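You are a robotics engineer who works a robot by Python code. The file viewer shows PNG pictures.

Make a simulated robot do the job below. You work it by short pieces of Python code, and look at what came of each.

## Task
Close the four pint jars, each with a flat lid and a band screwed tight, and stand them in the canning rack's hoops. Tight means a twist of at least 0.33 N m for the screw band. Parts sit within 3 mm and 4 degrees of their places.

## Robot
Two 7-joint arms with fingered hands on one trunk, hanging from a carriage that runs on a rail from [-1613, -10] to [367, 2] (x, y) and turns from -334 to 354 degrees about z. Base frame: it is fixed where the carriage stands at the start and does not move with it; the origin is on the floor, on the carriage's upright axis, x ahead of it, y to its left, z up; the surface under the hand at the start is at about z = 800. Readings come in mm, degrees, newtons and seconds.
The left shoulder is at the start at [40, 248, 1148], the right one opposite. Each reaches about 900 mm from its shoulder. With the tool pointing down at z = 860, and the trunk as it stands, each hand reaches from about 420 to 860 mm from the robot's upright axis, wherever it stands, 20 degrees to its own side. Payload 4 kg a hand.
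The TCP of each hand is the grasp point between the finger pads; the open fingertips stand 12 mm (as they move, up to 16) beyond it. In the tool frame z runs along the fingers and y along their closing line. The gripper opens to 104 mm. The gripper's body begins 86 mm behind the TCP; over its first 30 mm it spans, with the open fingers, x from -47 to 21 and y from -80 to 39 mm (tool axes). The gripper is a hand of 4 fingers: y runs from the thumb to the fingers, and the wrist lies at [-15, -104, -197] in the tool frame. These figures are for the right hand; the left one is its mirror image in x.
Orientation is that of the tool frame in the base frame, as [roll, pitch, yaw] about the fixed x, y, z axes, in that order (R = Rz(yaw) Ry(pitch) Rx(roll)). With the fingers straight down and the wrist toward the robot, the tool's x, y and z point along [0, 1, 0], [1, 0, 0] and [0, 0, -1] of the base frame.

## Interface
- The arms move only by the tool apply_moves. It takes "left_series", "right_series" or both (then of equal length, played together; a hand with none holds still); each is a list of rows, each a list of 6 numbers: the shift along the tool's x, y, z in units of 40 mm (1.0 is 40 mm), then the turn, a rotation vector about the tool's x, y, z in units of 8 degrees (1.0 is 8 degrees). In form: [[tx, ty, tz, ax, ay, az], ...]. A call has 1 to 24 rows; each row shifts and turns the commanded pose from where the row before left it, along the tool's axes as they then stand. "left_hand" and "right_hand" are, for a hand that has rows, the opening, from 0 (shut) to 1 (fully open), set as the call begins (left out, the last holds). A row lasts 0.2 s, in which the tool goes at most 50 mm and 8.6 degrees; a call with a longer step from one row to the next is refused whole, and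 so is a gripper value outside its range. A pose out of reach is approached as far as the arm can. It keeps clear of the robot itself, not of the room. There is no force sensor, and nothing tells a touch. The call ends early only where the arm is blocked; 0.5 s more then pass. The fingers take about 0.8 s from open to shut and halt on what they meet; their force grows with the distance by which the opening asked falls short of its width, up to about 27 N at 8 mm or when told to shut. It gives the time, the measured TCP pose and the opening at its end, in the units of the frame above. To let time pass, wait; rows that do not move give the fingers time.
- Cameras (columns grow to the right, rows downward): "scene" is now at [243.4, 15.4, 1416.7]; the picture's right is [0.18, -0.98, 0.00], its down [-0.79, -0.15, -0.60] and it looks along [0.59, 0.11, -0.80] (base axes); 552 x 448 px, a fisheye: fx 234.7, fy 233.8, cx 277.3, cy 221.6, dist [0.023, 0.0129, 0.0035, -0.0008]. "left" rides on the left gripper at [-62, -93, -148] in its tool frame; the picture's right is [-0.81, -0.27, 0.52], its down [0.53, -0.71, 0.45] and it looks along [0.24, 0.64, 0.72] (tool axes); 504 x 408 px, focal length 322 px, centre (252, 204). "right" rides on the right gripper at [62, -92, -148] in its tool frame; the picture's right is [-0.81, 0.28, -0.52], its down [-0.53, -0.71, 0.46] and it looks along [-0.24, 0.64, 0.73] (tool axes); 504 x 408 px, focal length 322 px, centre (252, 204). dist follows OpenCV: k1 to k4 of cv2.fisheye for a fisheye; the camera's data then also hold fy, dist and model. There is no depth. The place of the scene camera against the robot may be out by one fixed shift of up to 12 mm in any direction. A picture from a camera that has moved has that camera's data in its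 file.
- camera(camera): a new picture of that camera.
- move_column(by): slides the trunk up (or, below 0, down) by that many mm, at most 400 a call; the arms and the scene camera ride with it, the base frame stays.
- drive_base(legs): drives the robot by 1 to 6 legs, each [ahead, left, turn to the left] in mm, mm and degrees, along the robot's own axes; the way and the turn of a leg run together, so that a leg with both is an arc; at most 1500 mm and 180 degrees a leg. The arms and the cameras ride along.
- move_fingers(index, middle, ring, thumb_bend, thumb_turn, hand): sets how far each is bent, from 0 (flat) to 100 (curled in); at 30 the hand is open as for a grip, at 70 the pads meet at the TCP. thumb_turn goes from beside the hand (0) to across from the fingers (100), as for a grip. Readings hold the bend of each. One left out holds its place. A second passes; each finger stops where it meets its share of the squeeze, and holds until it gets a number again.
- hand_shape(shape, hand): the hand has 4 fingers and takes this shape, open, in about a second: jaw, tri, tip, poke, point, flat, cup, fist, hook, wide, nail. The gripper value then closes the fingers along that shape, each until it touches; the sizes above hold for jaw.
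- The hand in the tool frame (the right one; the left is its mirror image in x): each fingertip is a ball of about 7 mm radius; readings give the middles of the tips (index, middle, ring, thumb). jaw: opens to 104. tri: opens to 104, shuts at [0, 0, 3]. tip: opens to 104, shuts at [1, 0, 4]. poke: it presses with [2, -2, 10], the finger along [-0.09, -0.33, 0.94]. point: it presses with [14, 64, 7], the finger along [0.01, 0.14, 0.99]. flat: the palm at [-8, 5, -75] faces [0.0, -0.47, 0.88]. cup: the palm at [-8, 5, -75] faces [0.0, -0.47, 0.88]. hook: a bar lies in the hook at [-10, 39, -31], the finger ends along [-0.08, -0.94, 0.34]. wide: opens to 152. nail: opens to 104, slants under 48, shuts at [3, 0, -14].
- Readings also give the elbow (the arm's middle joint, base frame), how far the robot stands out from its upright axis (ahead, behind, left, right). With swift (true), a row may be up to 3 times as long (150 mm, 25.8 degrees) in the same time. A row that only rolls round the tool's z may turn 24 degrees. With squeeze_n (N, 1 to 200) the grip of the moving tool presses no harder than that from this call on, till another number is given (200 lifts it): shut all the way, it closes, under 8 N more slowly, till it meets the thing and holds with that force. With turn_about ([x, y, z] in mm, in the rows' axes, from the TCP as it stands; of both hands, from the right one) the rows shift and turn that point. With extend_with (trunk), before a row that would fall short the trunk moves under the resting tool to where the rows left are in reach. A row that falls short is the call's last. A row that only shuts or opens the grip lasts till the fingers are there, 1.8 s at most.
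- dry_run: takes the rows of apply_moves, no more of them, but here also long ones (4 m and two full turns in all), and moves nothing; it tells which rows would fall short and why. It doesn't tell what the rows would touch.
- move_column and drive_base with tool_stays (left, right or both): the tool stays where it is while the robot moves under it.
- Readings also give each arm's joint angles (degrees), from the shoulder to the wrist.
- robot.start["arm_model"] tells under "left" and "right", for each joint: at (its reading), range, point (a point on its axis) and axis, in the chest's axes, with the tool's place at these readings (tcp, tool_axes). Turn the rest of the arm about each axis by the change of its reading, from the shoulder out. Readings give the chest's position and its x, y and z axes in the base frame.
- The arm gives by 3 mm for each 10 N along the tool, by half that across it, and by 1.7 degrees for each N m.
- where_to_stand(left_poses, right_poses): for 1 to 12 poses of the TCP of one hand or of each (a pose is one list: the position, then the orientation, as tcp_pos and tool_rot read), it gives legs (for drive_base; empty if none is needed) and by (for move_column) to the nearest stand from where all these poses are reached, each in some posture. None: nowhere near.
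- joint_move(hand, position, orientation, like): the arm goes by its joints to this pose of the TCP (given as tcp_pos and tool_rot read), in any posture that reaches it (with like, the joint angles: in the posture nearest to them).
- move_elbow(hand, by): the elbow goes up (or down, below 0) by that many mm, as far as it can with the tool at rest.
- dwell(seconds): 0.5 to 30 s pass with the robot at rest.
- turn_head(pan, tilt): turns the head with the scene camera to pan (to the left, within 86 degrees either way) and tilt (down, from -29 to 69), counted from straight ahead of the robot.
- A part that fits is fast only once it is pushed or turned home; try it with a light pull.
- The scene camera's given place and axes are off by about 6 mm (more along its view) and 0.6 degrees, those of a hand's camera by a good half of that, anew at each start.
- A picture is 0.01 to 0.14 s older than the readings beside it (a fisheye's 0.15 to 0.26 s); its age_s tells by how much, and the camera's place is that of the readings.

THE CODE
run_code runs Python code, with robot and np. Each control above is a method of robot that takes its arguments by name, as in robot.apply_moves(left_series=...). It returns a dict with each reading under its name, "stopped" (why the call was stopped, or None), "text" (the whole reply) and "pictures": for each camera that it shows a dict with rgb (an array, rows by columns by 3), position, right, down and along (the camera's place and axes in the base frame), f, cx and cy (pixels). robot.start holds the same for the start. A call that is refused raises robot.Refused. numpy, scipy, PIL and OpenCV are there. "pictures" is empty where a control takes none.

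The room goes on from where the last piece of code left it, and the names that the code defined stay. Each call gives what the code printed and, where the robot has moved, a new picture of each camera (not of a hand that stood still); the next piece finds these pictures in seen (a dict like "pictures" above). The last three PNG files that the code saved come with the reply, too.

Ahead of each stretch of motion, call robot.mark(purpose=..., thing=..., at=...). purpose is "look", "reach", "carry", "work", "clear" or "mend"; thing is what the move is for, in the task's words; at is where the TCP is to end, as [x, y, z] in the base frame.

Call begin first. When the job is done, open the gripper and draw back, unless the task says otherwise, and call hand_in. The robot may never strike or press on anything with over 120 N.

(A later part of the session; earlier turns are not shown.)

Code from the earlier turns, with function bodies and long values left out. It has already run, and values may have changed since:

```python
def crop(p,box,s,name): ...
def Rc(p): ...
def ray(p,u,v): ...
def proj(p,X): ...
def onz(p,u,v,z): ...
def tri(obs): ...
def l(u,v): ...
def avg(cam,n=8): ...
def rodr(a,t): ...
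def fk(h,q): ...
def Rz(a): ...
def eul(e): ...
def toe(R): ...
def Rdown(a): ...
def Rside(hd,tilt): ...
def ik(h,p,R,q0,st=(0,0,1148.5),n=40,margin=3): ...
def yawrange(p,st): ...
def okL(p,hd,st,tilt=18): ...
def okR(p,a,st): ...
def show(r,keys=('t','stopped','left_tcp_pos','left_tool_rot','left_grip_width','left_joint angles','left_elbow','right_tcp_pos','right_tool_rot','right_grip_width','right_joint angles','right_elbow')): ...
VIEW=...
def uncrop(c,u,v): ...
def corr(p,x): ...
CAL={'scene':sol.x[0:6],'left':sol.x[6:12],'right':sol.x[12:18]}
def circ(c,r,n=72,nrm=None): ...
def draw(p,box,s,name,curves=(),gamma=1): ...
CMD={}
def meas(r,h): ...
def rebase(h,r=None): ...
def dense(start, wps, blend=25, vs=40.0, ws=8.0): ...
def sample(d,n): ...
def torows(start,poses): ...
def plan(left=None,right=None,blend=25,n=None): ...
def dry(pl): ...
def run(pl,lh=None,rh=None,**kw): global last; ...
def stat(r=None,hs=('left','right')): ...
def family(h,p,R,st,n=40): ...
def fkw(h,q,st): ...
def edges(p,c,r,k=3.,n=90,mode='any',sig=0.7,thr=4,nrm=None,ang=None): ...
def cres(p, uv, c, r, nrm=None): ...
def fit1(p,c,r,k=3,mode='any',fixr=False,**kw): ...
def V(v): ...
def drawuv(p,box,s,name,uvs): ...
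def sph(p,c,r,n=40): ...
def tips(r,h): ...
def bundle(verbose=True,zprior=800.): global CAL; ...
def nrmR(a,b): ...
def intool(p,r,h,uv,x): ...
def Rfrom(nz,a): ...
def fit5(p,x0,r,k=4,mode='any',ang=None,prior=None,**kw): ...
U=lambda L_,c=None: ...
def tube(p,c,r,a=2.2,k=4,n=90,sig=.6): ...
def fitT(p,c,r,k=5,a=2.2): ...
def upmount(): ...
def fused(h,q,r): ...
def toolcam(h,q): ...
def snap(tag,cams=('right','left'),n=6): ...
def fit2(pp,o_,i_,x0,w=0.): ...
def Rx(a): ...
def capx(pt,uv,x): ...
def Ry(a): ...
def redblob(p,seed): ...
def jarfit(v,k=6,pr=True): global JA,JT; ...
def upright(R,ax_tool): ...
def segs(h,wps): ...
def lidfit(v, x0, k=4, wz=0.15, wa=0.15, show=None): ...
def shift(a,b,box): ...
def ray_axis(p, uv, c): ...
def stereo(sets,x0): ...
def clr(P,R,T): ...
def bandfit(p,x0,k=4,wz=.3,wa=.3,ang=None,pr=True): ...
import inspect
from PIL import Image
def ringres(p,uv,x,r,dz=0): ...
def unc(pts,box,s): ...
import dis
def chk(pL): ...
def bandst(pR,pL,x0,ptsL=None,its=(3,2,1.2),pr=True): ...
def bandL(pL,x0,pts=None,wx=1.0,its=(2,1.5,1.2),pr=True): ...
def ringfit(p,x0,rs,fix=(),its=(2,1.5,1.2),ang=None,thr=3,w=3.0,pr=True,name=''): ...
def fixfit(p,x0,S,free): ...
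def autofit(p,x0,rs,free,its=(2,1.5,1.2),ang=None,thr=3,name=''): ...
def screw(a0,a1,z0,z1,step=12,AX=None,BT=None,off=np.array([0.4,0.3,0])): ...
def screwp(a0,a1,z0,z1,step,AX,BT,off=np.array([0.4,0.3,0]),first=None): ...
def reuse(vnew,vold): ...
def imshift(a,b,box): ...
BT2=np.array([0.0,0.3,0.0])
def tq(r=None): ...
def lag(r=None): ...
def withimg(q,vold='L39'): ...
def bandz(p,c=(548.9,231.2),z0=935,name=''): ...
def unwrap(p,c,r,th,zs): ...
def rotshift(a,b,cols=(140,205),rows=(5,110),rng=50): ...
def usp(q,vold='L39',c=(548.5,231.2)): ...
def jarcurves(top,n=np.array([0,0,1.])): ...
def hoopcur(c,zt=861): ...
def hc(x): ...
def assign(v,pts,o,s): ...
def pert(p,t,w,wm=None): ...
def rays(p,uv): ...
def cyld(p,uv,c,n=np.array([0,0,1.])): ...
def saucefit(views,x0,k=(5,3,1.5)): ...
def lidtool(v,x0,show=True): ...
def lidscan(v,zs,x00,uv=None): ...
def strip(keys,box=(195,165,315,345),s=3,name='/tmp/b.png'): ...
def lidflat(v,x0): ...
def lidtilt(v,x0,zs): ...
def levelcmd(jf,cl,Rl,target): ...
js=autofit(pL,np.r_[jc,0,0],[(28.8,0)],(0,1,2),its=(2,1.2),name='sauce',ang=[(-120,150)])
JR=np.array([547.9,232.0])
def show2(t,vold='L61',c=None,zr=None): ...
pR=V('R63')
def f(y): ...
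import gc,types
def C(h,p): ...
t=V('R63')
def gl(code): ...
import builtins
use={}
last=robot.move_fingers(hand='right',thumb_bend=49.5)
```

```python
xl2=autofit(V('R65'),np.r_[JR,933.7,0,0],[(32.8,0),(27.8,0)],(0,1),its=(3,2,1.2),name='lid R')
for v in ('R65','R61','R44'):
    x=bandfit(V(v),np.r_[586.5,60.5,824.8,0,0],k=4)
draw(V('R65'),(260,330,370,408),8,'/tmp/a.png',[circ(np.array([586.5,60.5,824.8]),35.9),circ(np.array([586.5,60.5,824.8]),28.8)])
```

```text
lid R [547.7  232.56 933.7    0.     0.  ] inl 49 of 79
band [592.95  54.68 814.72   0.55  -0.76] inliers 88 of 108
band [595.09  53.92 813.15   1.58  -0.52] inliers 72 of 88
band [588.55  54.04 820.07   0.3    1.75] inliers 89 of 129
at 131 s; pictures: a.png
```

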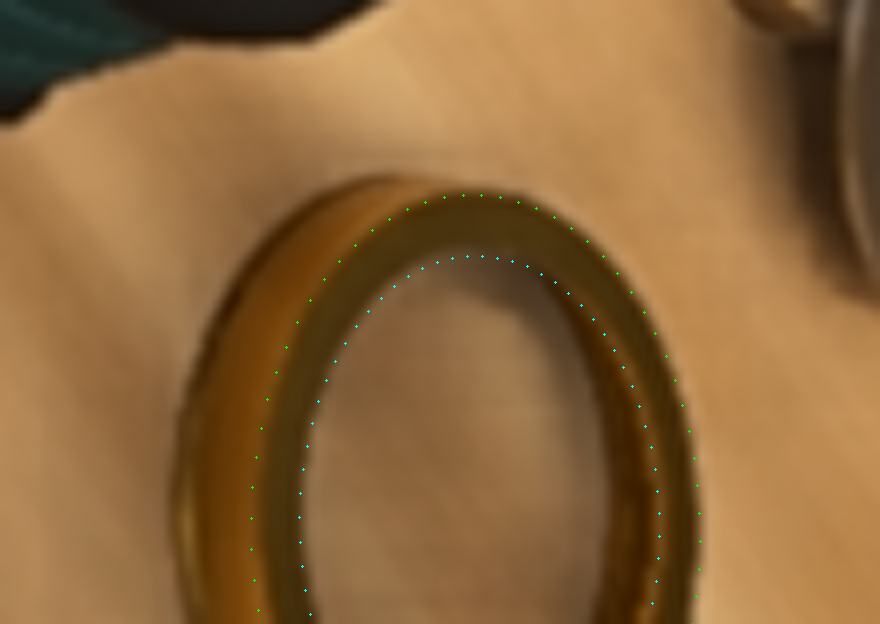

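```python
cr,Rr=CMD['right']
Rb=Rdown(45)@Rx(-0.5)
B2=np.array([587.2,60.5,826.2])
pl=plan(right=[(cr+[1,0.5,4],Rr,2),(cr+[3,0,30],Rdown(27)@Rx(4)),(np.array([575,130,955.]),Rdown(36)),(B2+[0,0,55],Rb),(B2+[0,0,14],Rb),(B2,Rb,2.5)],blend=18)
print(len(pl['right']),dry(pl)); print([np.round(p).tolist() for p,_ in pl['right']])
```

```text
8 right hand would fall short: row 7, 8 (row 7: joint 5 at its end (1 is at the shoulder); short by 4.0 mm and 0.0 degrees; another posture of the arm reaches the last pose; with extend_with the robot looks for a place from which the rows are in reach)
right fingertips at the last pose, as now bent (base frame): [[617.0, 102.0, 821.0], [629.0, 89.0, 821.0], [600.0, 37.0, 881.0], [563.0, 35.0, 821.0]]
[[541.0, 229.0, 966.0], [551.0, 201.0, 968.0], [565.0, 160.0, 961.0], [577.0, 121.0, 945.0], [582.0, 89.0, 912.0], [587.0, 62.0, 879.0], [587.0, 60.0, 842.0], [587.0, 60.0, 826.0]]
at 131 s; pictures: scene
```

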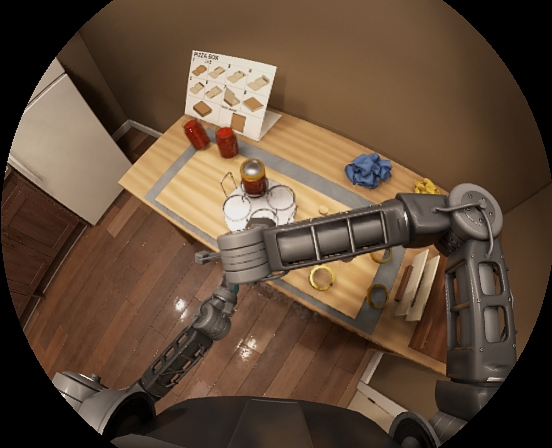

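```python
def toband(ab,B,mid=(575,130,955.)):
    Rb=Rdown(ab)@Rx(-0.5)
    w=segs('right',[(cr+[1,0.5,3],Rr,1),(cr+[2,0,28],Rdown(25)@Rx(5),1)])
    sv=CMD['right']; CMD['right']=w[-1]
    try: w2=plan(right=[(np.array(mid),Rdown((25+ab)/2)),(B+[0,0,55],Rb),(B+[0,0,14],Rb),(B,Rb,2.5)],blend=18)['right']
    finally: CMD['right']=sv
    return {'right':w+w2}
for ab in (30,20,10,0):
    pl=toband(ab,B2); print(ab,len(pl['right']),dry(pl)[:150] if isinstance(dry(pl),str) else '')
```

```text
30 9 every row is in reach
right fingertips at the last pose, as now bent (base frame): [[627.0, 93.0, 821.0], [636.0, 77.0, 821.0], [594.0, 35.0, 881.0], 
20 9 every row is in reach
right fingertips at the last pose, as now bent (base frame): [[632.0, 86.0, 821.0], [638.0, 69.0, 821.0], [589.0, 34.0, 881.0], 
10 9 every row is in reach
right fingertips at the last pose, as now bent (base frame): [[635.0, 78.0, 821.0], [639.0, 60.0, 821.0], [585.0, 34.0, 881.0], 
0 9 every row is in reach
right fingertips at the last pose, as now bent (base frame): [[638.0, 69.0, 821.0], [638.0, 51.0, 821.0], [580.0, 35.0, 881.0],
at 131 s; pictures: scene
```

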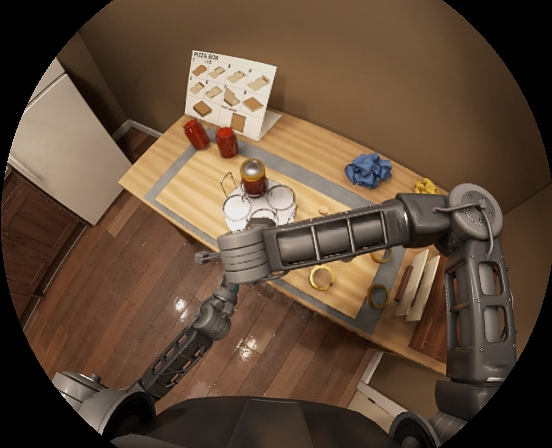

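```python
pl=toband(25,B2)
robot.mark(purpose='reach',thing='screw band 2',at=B2.tolist())
r=run(pl,rh=0.92)
stat(hs=('right',))
snap('66')
def bandtool(v,c0,z=824.8):
    p=V(v); P,R=VIEW[v][1]['tool']
    x=autofit(p,np.r_[c0[:2],z,0,0],[(35.9,0),(28.8,0)],(0,1),its=(4,3,2,1.2),name='band'); a_=R.T@(x[:3]-P)
    x2=autofit(p,x,[(35.9,0),(28.8,0)],(0,1,2),its=(1.2,1.0),name='band z'); print(np.round(a_,2),np.round(R.T@(x2[:3]-P),2)); return a_
bt=bandtool('R66',B2)
pL=reuse('L66','L61')
xlL=autofit(pL,np.r_[js[:2],933.7,0,0],[(32.8,0)],(0,1,2,3,4),its=(3,2,1.2),name='lid L')
draw(pL,(230,80,450,300),4,'/tmp/a.png',[circ(js[:3]+[0,0,11.8],33.1),circ(xlL[:3],32.8)],gamma=0.6)
```

```text
t 132.9 stopped None chest [223.8, 2.3, 1224.9]
right pos [584.9  61.1 824.1] rot [179.3, -0.2, 114.8] err [-2.3  0.6 -2.1] [ 0.27 -0.1  -0.2 ] w 96.2
   q [79.9, 41.1, -123.7, 135.4, -162.4, 82.5, -64.9] elbow [687.2, -260.0, 1162.2]
   tips [[9.4, 55.4, 3.7], [-9.4, 55.7, 4.1], [-25.5, -6.3, -56.1], [-0.5, -56.4, 3.2]] bend [33.0, 34.0, 95.0, 33.0, 98.0]
band [587.78  58.88 824.8    0.     0.  ] inl 96 of 121
band z [588.43  58.98 823.82   0.     0.  ] inl 97 of 119
[-1.78  1.31 -0.78] [-1.96  1.92  0.21]
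lid L [542.5  228.92 933.7   -0.6    1.02] inl 82 of 99
at 133 s; pictures: scene, right, a.png
```

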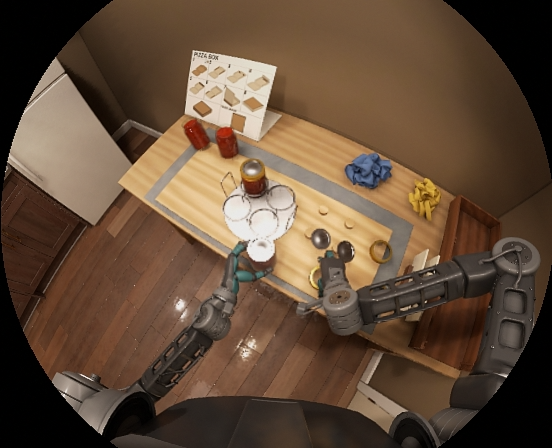

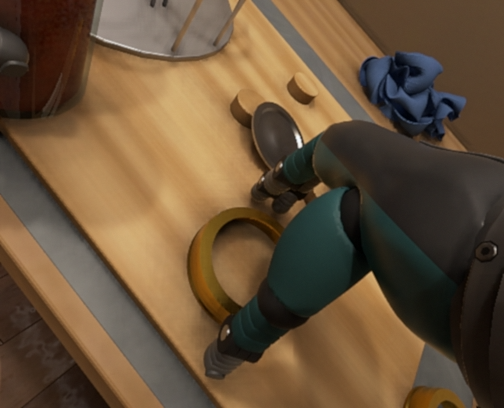

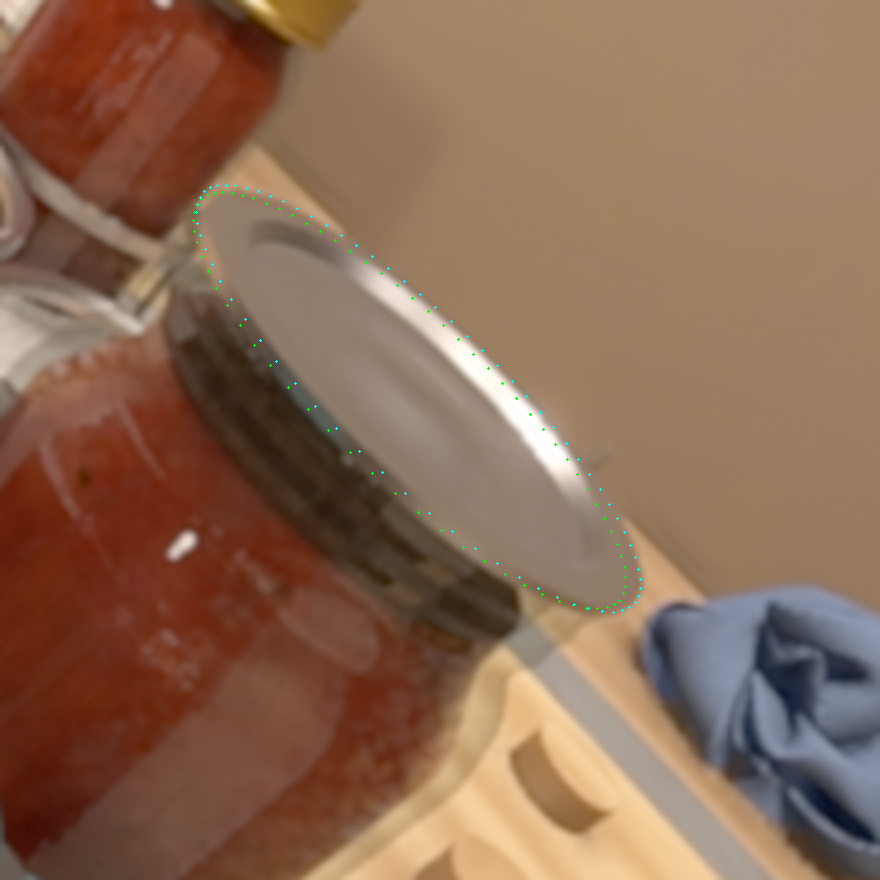

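```python
cr,Rr=CMD['right']
pb=cr+Rr@np.array([-1.8,1.1,-1.3])
robot.mark(purpose='reach',thing='screw band 2',at=pb.tolist())
r=run({'right':[(pb,Rr)]})
r=run({'right':[(pb,Rr)]},rh=0.0,squeeze_n=12)
stat()
snap('67',('right',))
bt=bandtool('R67',B2)
```

```text
t 135.4 stopped None chest [223.8, 2.4, 1224.8]
left pos [545.5 230.2 862.3] rot [178.9, 70.0, 148.9] err [ 1.63  0.02 -0.46] [ 0.52 -0.34 -0.07] w 64.1
   q [-30.2, 23.2, -27.6, 126.8, -43.5, -22.7, 127.2] elbow [-20.0, 286.5, 948.5]
   tips [[-4.9, 43.4, 3.9], [10.9, 43.7, 4.5], [27.3, 42.6, -0.3], [-0.2, -42.2, 3.0]] bend [42.0, 42.0, 43.0, 49.0, 99.0]
right pos [589.   58.9 825.6] rot [179.3, -0.2, 114.8] err [ 0.05 -0.43 -1.91] [ 0.27 -0.1  -0.2 ] w 65.6
   q [80.3, 41.7, -123.7, 135.6, -162.3, 82.2, -65.2] elbow [687.7, -264.7, 1167.3]
   tips [[9.5, 40.6, 4.0], [-7.9, 39.4, 4.0], [-24.6, -6.9, -62.2], [0.2, -41.5, 2.4]] bend [44.0, 44.0, 100.0, 45.0, 99.0]
band [591.2   60.62 824.8    0.     0.  ] inl 96 of 122
band z [591.28  60.64 824.68   0.     0.  ] inl 97 of 126
[0.85 2.39 0.91] [0.83 2.47 1.03]
at 135 s; pictures: scene, right
```

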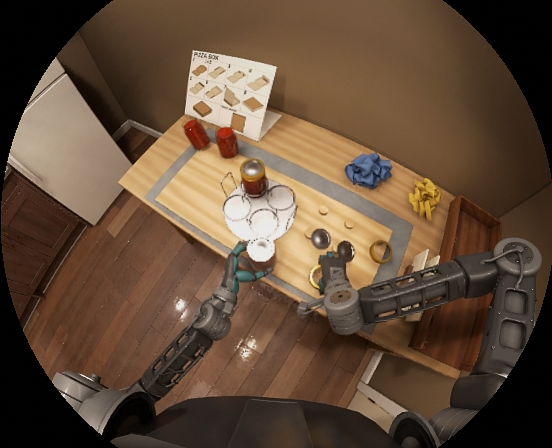

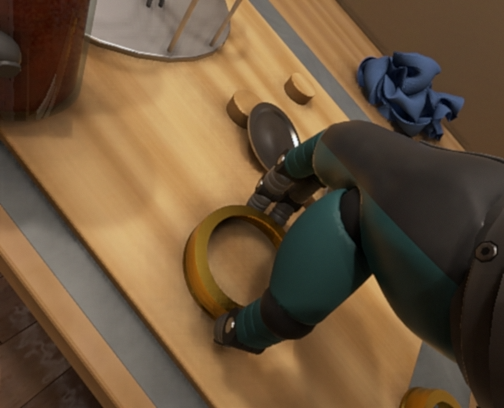

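```python
c0,R0=CMD['right']
tg=np.array([545.8,231.0,955.])
pl=plan(right=[(c0+[0,0,14],R0,2.5),(np.array([584,110,945.]),Rdown(40)),(np.array([565,180,978.]),Rdown(68)),(tg+[0,0,16],Rdown(90)),(tg,Rdown(95),2)],blend=18)
print(len(pl['right']),dry(pl)); print([np.round(p).tolist()+[round(toe(R_)[2]-90)] for p,R_ in pl['right']])
```

```text
12 every row is in reach
right fingertips at the last pose, as now bent (base frame): [[534.0, 271.0, 950.0], [552.0, 271.0, 950.0], [572.0, 226.0, 1016.0], [550.0, 190.0, 951.0]]
[[589.0, 61.0, 842.0, 25], [587.0, 75.0, 873.0, 30], [586.0, 93.0, 910.0, 35], [583.0, 112.0, 945.0, 41], [578.0, 132.0, 955.0, 49], [573.0, 152.0, 965.0, 57], [567.0, 172.0, 974.0, 65], [561.0, 191.0, 976.0, 73], [554.0, 209.0, 974.0, 80], [548.0, 225.0, 972.0, 88], [546.0, 231.0, 964.0, -268], [546.0, 231.0, 955.0, -265]]
at 135 s; pictures: scene
```

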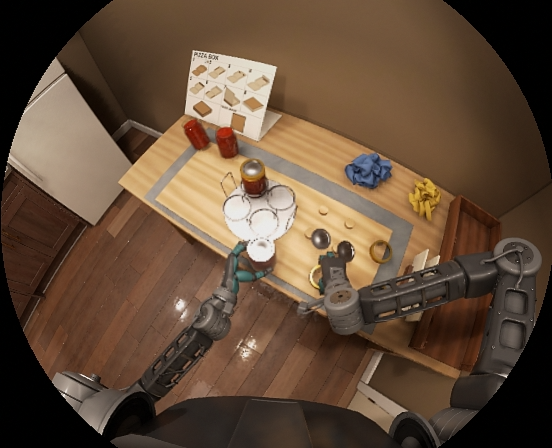

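```python
robot.mark(purpose='carry',thing='screw band 2 onto jar 2',at=tg.tolist())
r=run(pl)
stat(hs=('right',))
snap('68')
def bandover(t,vold,lidL,show=True):
    pL=reuse('L'+t,vold); pR=V('R'+t); P,R=VIEW['R'+t][1]['tool']
    best=None
    for dy in (-4,-2,0,2):
        for dz in (-3,-1,1):
            x=np.r_[P[0]+2.5,P[1]+dy,P[2]+dz,0,0]
            try:
                x=bandL(pL,x,wx=0.05,its=(3,2,1.5,1.2),pr=False)
                uv=edges(pL,x[:3],28.8,k=1.2,nrm=nrmR(x[3],x[4]),thr=3,n=120); sc=(abs(ringres(pL,uv,x,28.8))<0.4).sum()
            except Exception: continue
            if best is None or sc>best[0]: best=(sc,x)
    sc,xl=best; print('band L',np.round(xl,2),sc)
    xb=autofit(pR,np.r_[P[:2],xl[2:]],[(35.9,0),(28.8,0)],(0,1),name='band R',its=(4,3,2,1.2)); print(' in tool',np.round(R.T@(xb[:3]-P),1))
    v=lidL[:2]-np.array(pL['position'])[:2]; v/=np.linalg.norm(v); lt=np.array([-v[1],v[0]])
    print('lid - band: lateral %.2f depth %.2f'%(lt@(lidL[:2]-xl[:2]),v@(lidL[:2]-xl[:2])),'lat dir',np.round(lt,2))
    n=nrmR(xl[3],xl[4])
    if show:
        c=np.array(proj(pL,xl[None,:3])).ravel()
        draw(pL,(int(c[0])-130,int(c[1])-80,int(c[0])+90,int(c[1])+140),4,'/tmp/a.png',[circ(xl[:3],35.9,nrm=n),circ(xl[:3],28.8,nrm=n),circ(xl[:3]-15.5*n[:,2],36.6,nrm=n),circ(lidL[:3],32.8)],gamma=0.7)
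    return xl,xb
xl,xb=bandover('68','L61',xlL)
draw(V('R68'),(140,180,310,370),5,'/tmp/b.png',[circ(np.r_[xb[:2],933.6],33.1),circ(np.r_[xb[:2],933.6],27.8),circ(xb[:3],28.8)],gamma=0.6)
```

```text
t 138.3 stopped None chest [223.9, 2.4, 1225.2]
right pos [544.9 229.5 954.7] rot [-179.9, 0.0, -175.1] err [-0.9 -1.5 -0.3] [-0.1  -0.01 -0.1 ] w 65.5
   q [100.0, 28.2, -111.6, 120.2, -112.4, 38.3, -144.5] elbow [692.3, -181.2, 1267.1]
   tips [[9.5, 40.6, 4.0], [-7.9, 39.4, 4.0], [-25.2, -4.9, -65.0], [0.2, -41.5, 2.4]] bend [44.0, 45.0, 100.0, 45.0, 99.0]
band L [547.01 229.72 954.26  -0.94  -0.74] 120
band R [544.12 231.45 954.26  -0.94  -0.74] inl 95 of 133
 in tool [1.1 2.  0.3]
lid - band: lateral -0.05 depth -4.58 lat dir [-0.16  0.99]
at 138 s; pictures: scene, right, a.png, b.png
```

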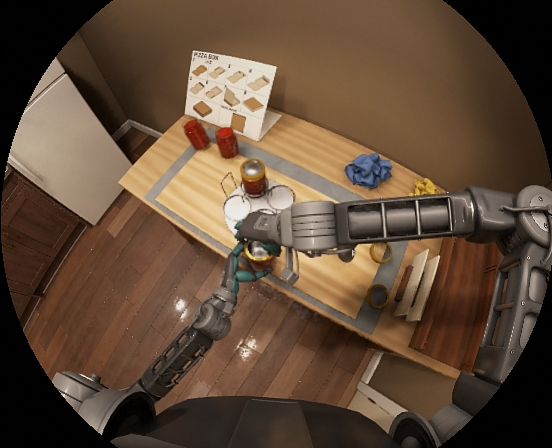

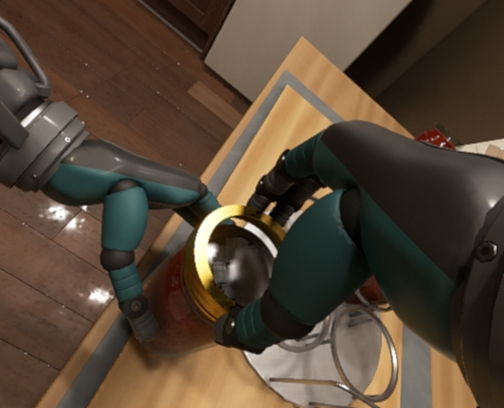

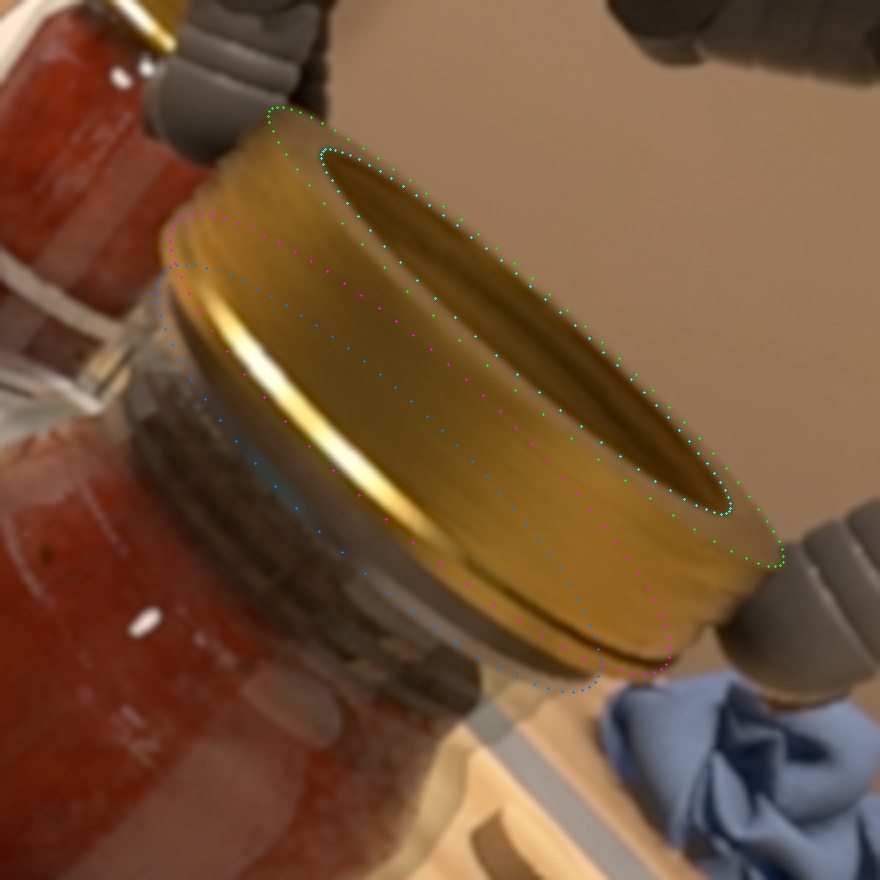

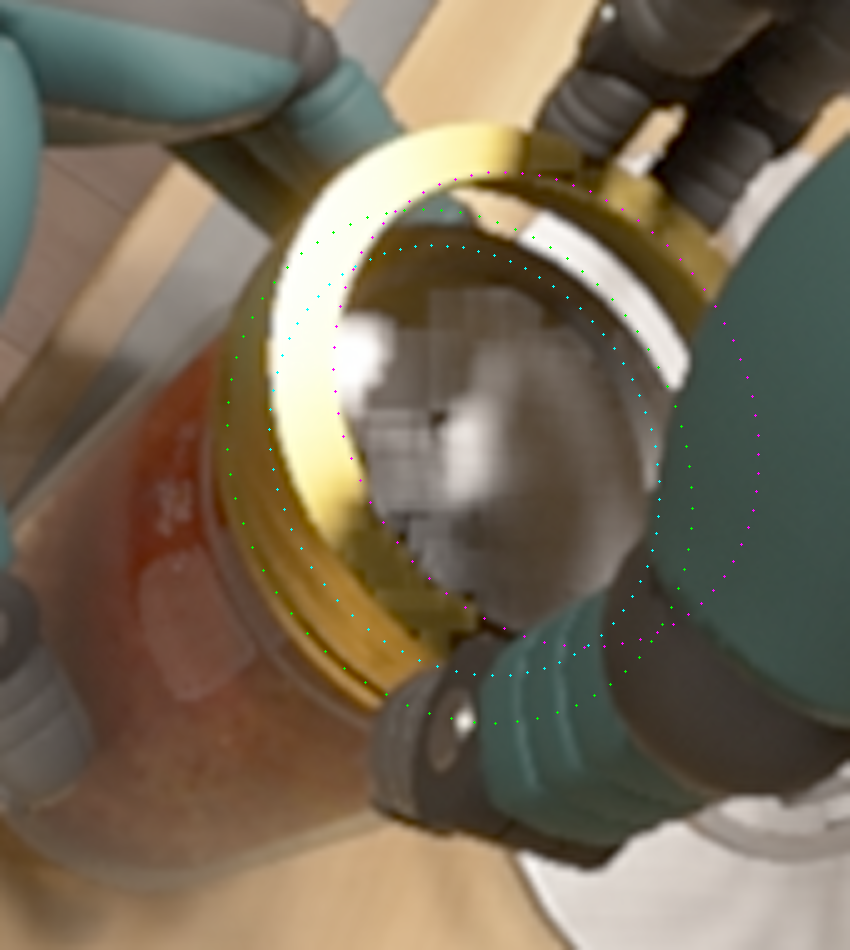

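```python
pR=V('R68')
pts=unc([(400,230),(440,225),(480,229),(520,240),(570,272),(620,322),(655,368),(672,395)],(140,180),5)
x,fun=fixfit(pR,np.r_[xb[:2],933.6,0,0],[(pts,33.1,0)],(0,1)); print('lid',np.round(x,1),np.round(fun,1))
draw(pR,(120,200,260,370),7,'/tmp/b.png',[],gamma=0.8)
draw(V('R65'),(135,195,300,335),7,'/tmp/a.png',[],gamma=0.7)
```

```text
lid [545.9 229.9 933.6   0.    0. ] [ 0.5  0.  -0.3 -0.6  0.   0.7  0.3 -0.3]
at 138 s; pictures: b.png, a.png
```

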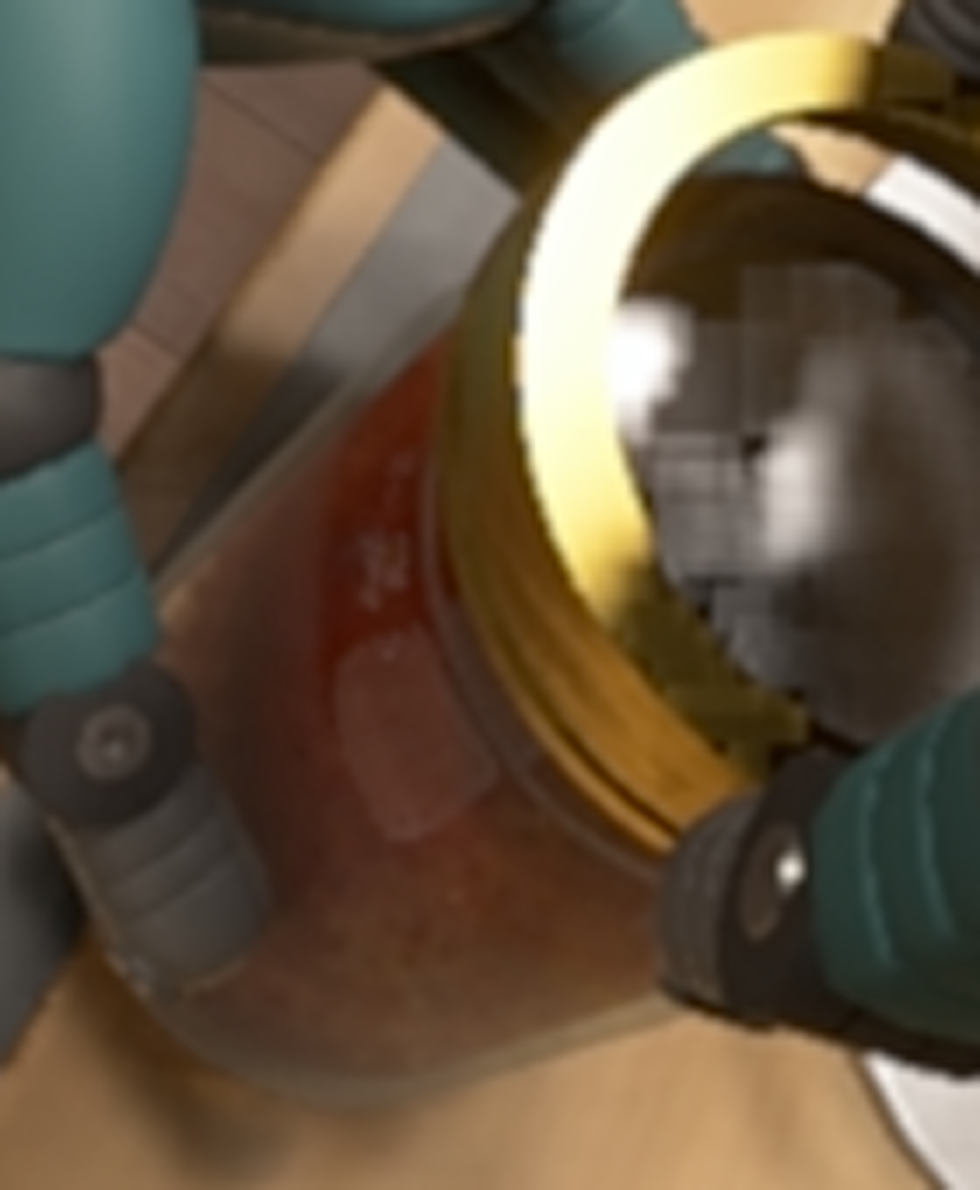

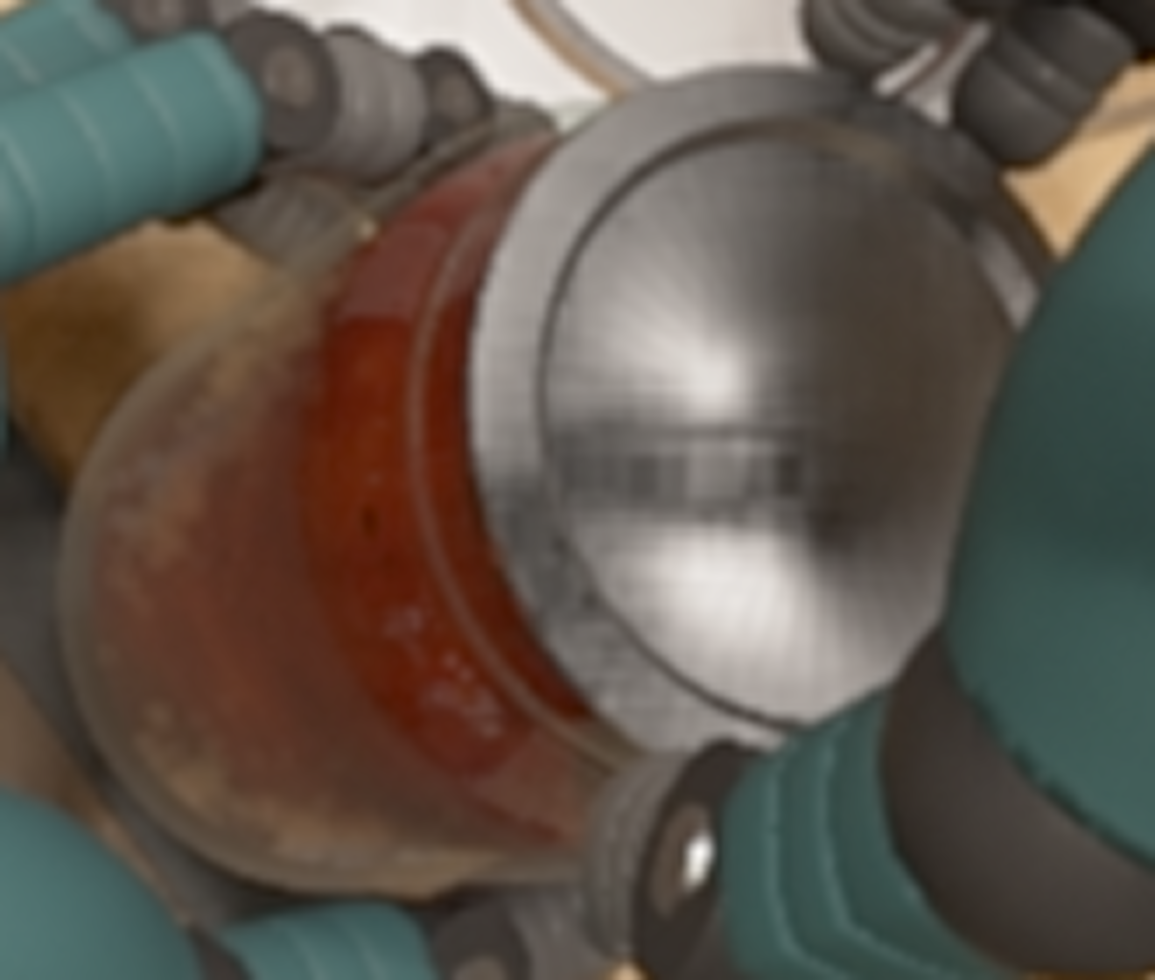

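```python
s1=unc([(165,585),(300,437),(400,335)],(120,200),7); s2=unc([(450,1092),(550,1058),(680,1018)],(120,200),7)
d1=cyld(pR,s1,xb); d2=cyld(pR,s2,xb); print(d1,d2,(d1.mean()+d2.mean())/2)
d1=cyld(pR,s1,xb+np.r_[1,0,0,0,0]); d2=cyld(pR,s2,xb+np.r_[1,0,0,0,0]); print((d1.mean()+d2.mean())/2)
d1=cyld(pR,s1,xb+np.r_[0,1,0,0,0]); d2=cyld(pR,s2,xb+np.r_[0,1,0,0,0]); print((d1.mean()+d2.mean())/2)
x3=autofit(pR,x,[(33.1,0)],(0,1),its=(1.2,1.0),ang=[(0,115)],name='lid R')
ims=[np.array(Image.fromarray(VIEW[k][1]['rgb'].astype('uint8')).crop((130,190,300,370)).resize((510,540),Image.LANCZOS)).astype(float) for k in ['R37','R38','R39','R68']]
ims=[255*(i/255)**0.7 for i in ims]
Image.fromarray(np.vstack([np.hstack(ims[:2]),np.hstack(ims[2:])]).astype('uint8')).save('/tmp/a.png')
```

```text
[35.29 36.02 35.91] [-40.08 -39.72 -39.7 ] -2.0458832281103128
-1.2161850557176166
-2.498964875821361
lid R [545.91 230.24 933.6    0.     0.  ] inl 21 of 21
at 138 s; pictures: a.png
```

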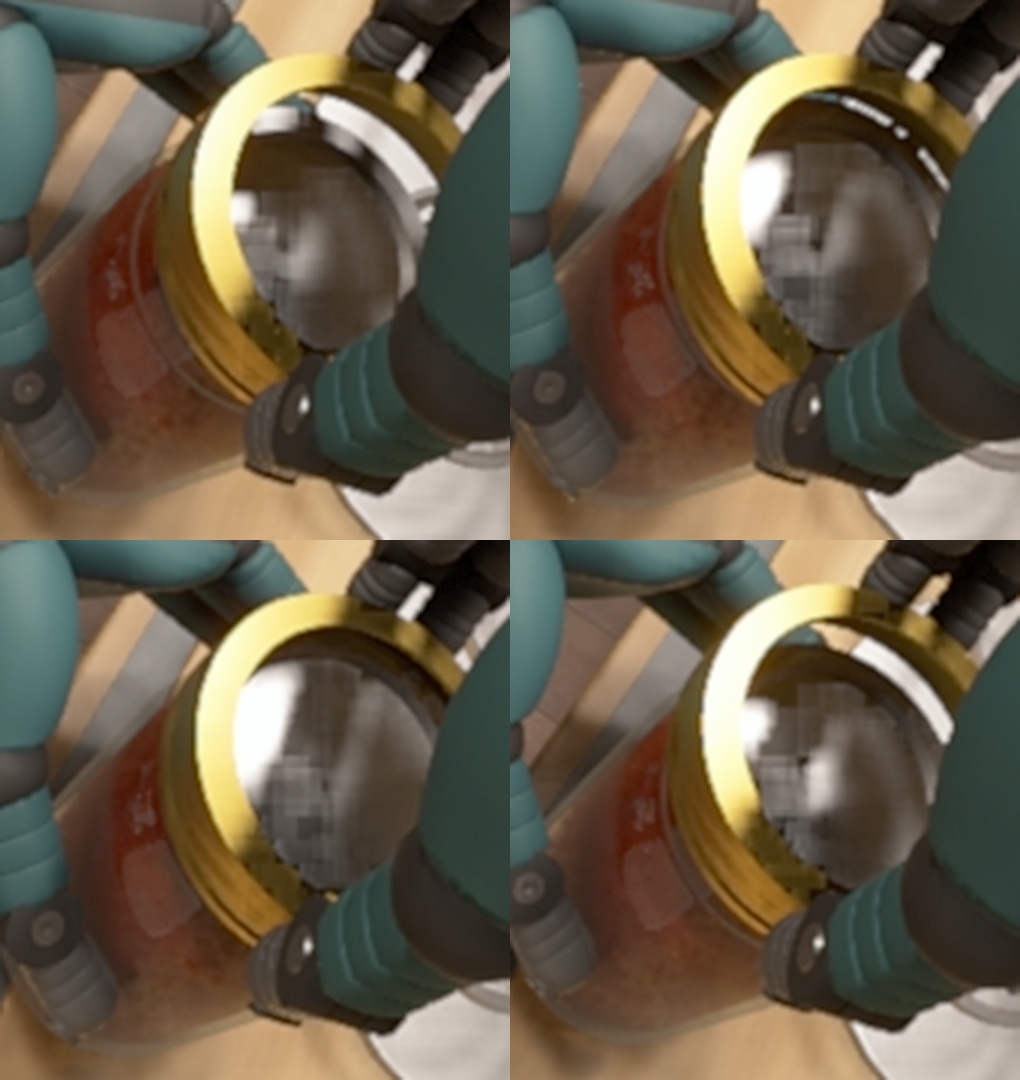

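```python
c0,R0=CMD['right']
R1=Ry(0.6)@Rx(0.7)@R0
d=np.array([2.1,0.4,0])
p1=c0+d+[0,0,-14.0]
robot.mark(purpose='carry',thing='screw band 2 onto jar 2',at=p1.tolist())
r=run({'right':segs('right',[(c0+d+[0,0,-1.5],R1,1),(c0+d+[0,0,-4],R1,1),(p1,R1,3)])})
stat()
snap('69')
xl,xb=bandover('69','L61',xlL)
```

```text
t 139.5 stopped None chest [223.8, 2.3, 1225.3]
left pos [545.5 230.  862.4] rot [178.9, 70.0, 148.9] err [ 1.63 -0.18 -0.36] [ 0.52 -0.34 -0.07] w 64.3
   q [-30.2, 23.2, -27.7, 126.8, -43.5, -22.8, 127.1] elbow [-20.1, 284.7, 944.7]
   tips [[-4.9, 43.4, 3.9], [10.9, 43.7, 4.5], [28.1, 43.0, 1.1], [1.5, -42.3, 2.8]] bend [42.0, 42.0, 43.0, 49.0, 100.0]
right pos [548.9 231.4 942.6] rot [179.1, -0.5, -175.0] err [1.  0.  1.6] [ 0.15 -0.02 -0.  ] w 65.5
   q [98.0, 28.6, -112.3, 119.4, -114.7, 36.6, -144.3] elbow [694.6, -184.4, 1256.5]
   tips [[9.5, 40.6, 4.0], [-7.9, 39.4, 4.0], [-25.2, -4.9, -65.0], [-0.4, -42.1, 3.1]] bend [44.0, 45.0, 100.0, 45.0, 99.0]
band L [550.03 230.5  941.59  -0.21  -0.04] 99
band R [547.44 233.44 941.59  -0.21  -0.04] inl 102 of 134
 in tool [1.2 2.7 1. ]
lid - band: lateral -0.32 depth -7.69 lat dir [-0.16  0.99]
at 139 s; pictures: scene, right, a.png
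```

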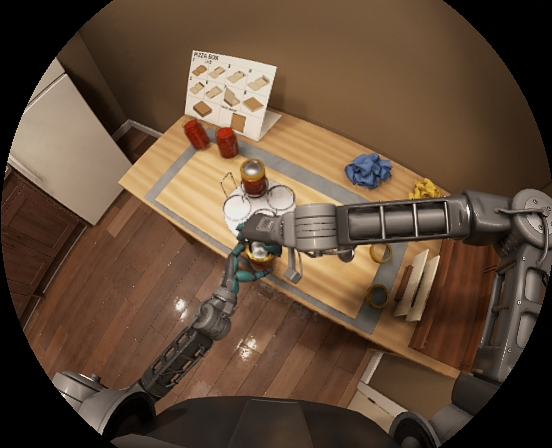

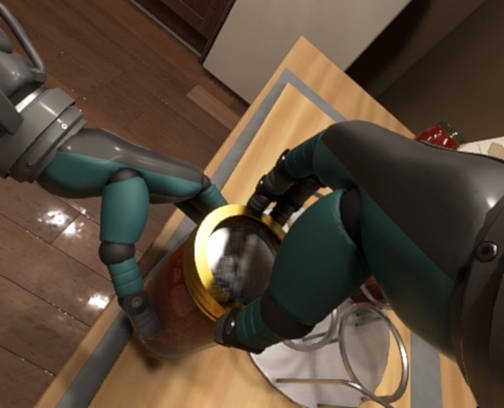

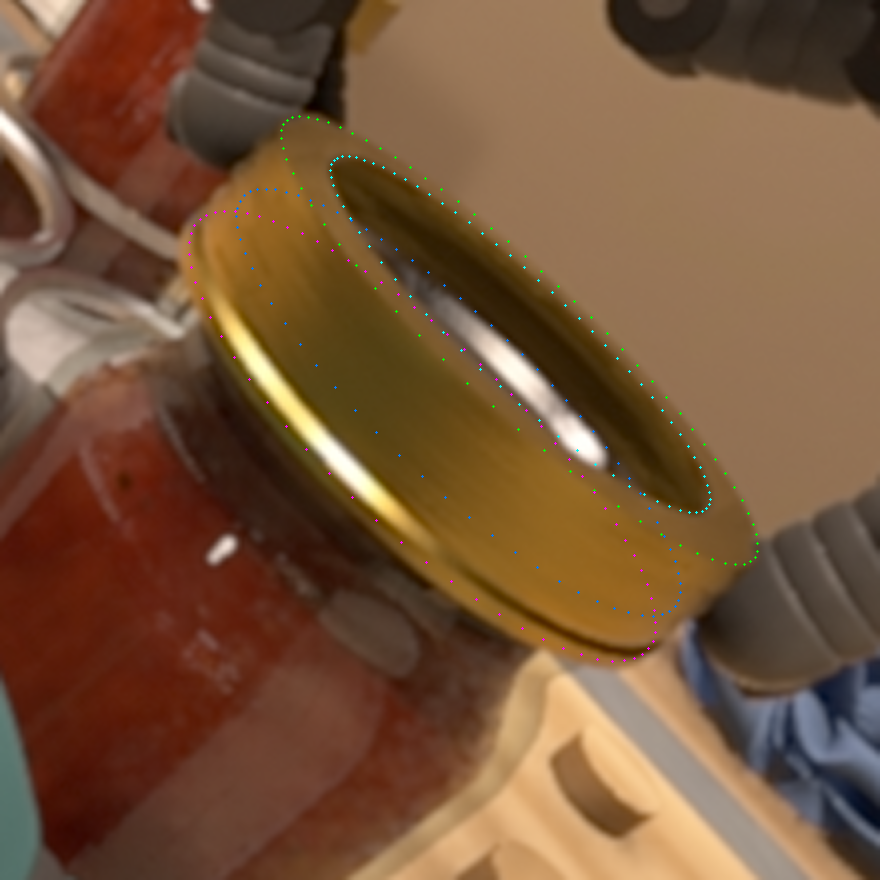

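```python
AX=np.array([548.2,232.4]); BT=np.array([0.9,2.0,0])
pl={'right':screwp(95,-230,941.0,935.4,15,AX,BT,first=6)}
print(len(pl['right']),CMD['right'][0],pl['right'][0][0])
robot.mark(purpose='work',thing='screw band 2 on jar 2',at=[548,232,936])
r=run(pl)
stat()
snap('70')
pL=reuse('L70','L61')
print(imshift(V('L69'),V('L70'),(100,0,300,110)))
x=autofit(pL,np.r_[550,230.5,936,0,0],[(28.8,0)],(2,),its=(3,2,1.2),name='band')
draw(pL,(220,100,430,290),4,'/tmp/a.png',[circ(x[:3],35.9),circ(x[:3],28.8),circ(x[:3]-[0,0,15.5],36.6)],gamma=0.7)
```

```text
23 [547.9 231.4 941. ] [548.66 230.08 940.9 ]
t 144.4 stopped None chest [223.0, 1.5, 1225.4]
left pos [545.9 230.  862.4] rot [178.6, 70.0, 148.6] err [ 2.03 -0.18 -0.36] [ 0.61 -0.39 -0.09] w 64.4
   q [-30.0, 23.5, -27.8, 126.6, -43.9, -22.8, 127.8] elbow [-19.1, 285.2, 949.6]
   tips [[-4.9, 43.4, 3.9], [10.9, 43.7, 4.5], [28.1, 43.0, 1.1], [0.2, -41.5, 3.2]] bend [42.0, 42.0, 43.0, 49.0, 99.0]
right pos [549.9 231.5 936.4] rot [179.7, -0.3, -139.8] err [0.12 0.35 1.  ] [0.04 0.42 0.2 ] w 65.0
   q [83.1, 28.4, -96.8, 106.3, -79.1, 49.1, 147.2] elbow [691.9, -180.8, 1187.5]
   tips [[9.5, 40.6, 4.0], [-8.9, 39.7, 3.5], [-26.2, -4.8, -66.4], [1.2, -40.7, 2.1]] bend [44.0, 45.0, 100.0, 46.0, 99.0]
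[-1.01 -0.  ]
band [550.   230.5  935.87   0.     0.  ] inl 97 of 107
at 144 s; pictures: scene, right, a.png
```

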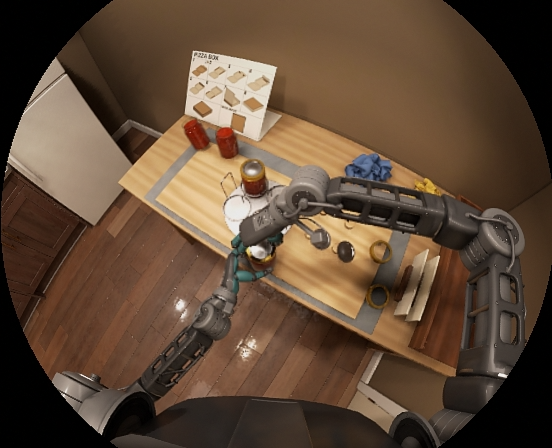

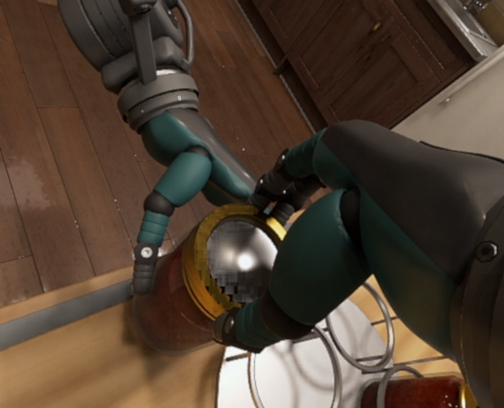

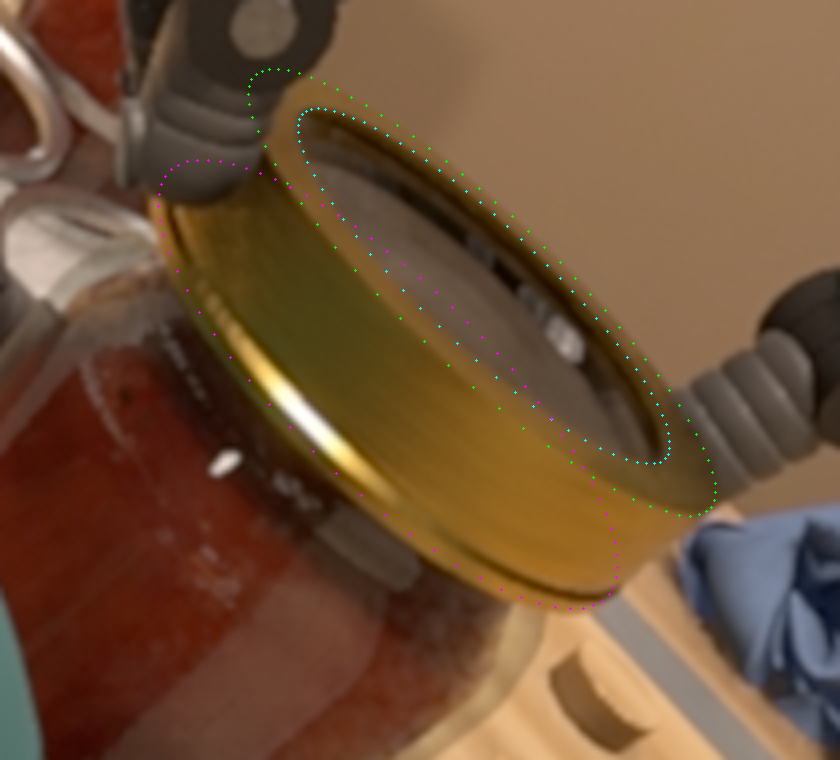

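```python
AX2=np.array([547.9,233.6])
pl={'right':screwp(-230,90,935.4,932.8,22,AX2,BT2,first=-2)}
robot.mark(purpose='reach',thing='screw band 2, new grip',at=[548,233,932.8])
r=run(pl,rh=0.92)
stat(hs=('right',))
snap('71',('right',))
bt=bandtool('R71',AX2,z=935.9)
```

```text
t 148.2 stopped None chest [224.1, 0.3, 1225.6]
right pos [547.2 231.6 932.1] rot [179.8, 0.2, -179.9] err [-0.3 -1.4 -0.7] [ 0.2 -0.2  0.1] w 93.8
   q [105.0, 23.7, -119.9, 120.0, -121.7, 33.8, -128.2] elbow [688.6, -159.5, 1291.2]
   tips [[8.6, 55.1, 4.0], [-9.2, 54.6, 4.3], [-24.6, -6.5, -56.1], [-0.7, -56.4, 3.2]] bend [33.0, 33.0, 95.0, 35.0, 98.0]
band [547.62 232.65 935.9    0.     0.  ] inl 105 of 131
band z [547.79 233.77 934.32   0.     0.  ] inl 120 of 134
[-0.35  0.87 -3.4 ] [-0.51  1.99 -1.82]
at 148 s; pictures: scene, right
```

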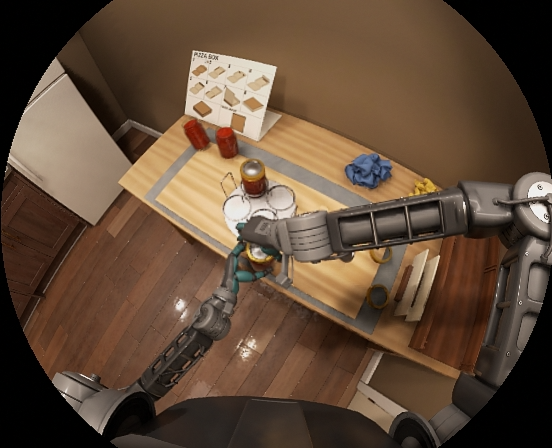

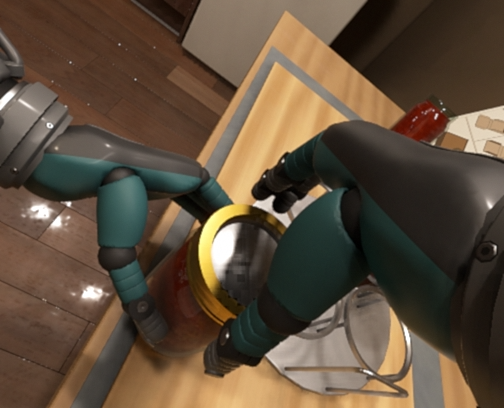

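```python
c0,R0=CMD['right']
p1=c0+np.array([0.2,0.6,-0.8])
robot.mark(purpose='work',thing='screw band 2 tight',at=[548,233,930])
r=run({'right':[(p1,R0)]*2},rh=0.0,squeeze_n=200)
tq()
ref=robot.camera(camera='left')['pictures']['left']
AX=np.array([548.0,233.0])
r=run({'right':screwp(90,-50,932.0,929.7,14,AX,BT2)}); tq()
a=-50; z=929.7
q=robot.camera(camera='left')['pictures']['left']; print(a,'bg',imshift(ref,q,(100,0,300,110)))
for i in range(4):
    if lag()>1.15: break
    r=run({'right':screwp(a,a-13,z,z-0.15,6.5,AX,BT2)}); a-=13; z-=0.15
    tq()
    q=robot.camera(camera='left')['pictures']['left']; print(a,'bg',imshift(ref,q,(100,0,300,110)))
snap('72')
Image.fromarray(np.hstack([np.array(Image.fromarray(p['rgb'].astype('uint8')).crop((180,100,400,340)).resize((550,600),Image.LANCZOS)) for p in (ref,q)])).save('/tmp/L.png')
```

```text
lag 0.00 pos [547.6, 233.2, 933.2] tips [[8.9, 40.3, 3.6], [-9.0, 39.7, 4.2], [-0.1, -45.0, 3.5]] w 69.5
   L [545.5, 231.5, 862.6] [179.0, 70.0, 149.1] [[-4.9, 43.4, 3.9], [10.9, 43.7, 4.5], [26.6, 41.5, 0.7], [0.2, -41.5, 3.2]]
lag 0.20 pos [547.2, 232.5, 930.1] tips [[9.3, 37.7, 4.4], [-8.9, 38.8, 3.7], [-0.6, -41.5, 3.5]] w 62.0
   L [545.2, 231.9, 863.0] [179.4, 69.9, 149.2] [[-4.9, 43.4, 3.9], [11.7, 43.7, 4.5], [26.6, 41.5, 0.7], [0.2, -41.5, 3.2]]
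-50 bg [-0.37 -0.56]
lag 0.90 pos [548.1, 231.8, 929.7] tips [[9.3, 37.7, 4.4], [-6.7, 38.9, 4.5], [-6.3, -41.6, 2.4]] w 60.1
   L [544.8, 230.4, 863.2] [-179.5, 70.1, 149.6] [[-4.9, 43.4, 3.9], [11.3, 43.8, 4.0], [27.1, 42.5, 1.2], [2.0, -42.5, 3.1]]
-63 bg [-2.64 -3.67]
lag 1.80 pos [548.3, 233.6, 931.9] tips [[9.8, 37.8, 4.4], [-8.7, 39.4, 4.7], [1.8, -42.0, 3.2]] w 58.2
   L [543.8, 230.5, 864.1] [179.9, 70.1, 148.3] [[-6.1, 43.4, 3.5], [10.5, 44.5, 4.8], [27.0, 44.4, 1.2], [3.4, -42.7, 1.7]]
-76 bg [-5.94 -5.17]
at 154 s; pictures: scene, right, L.png
```

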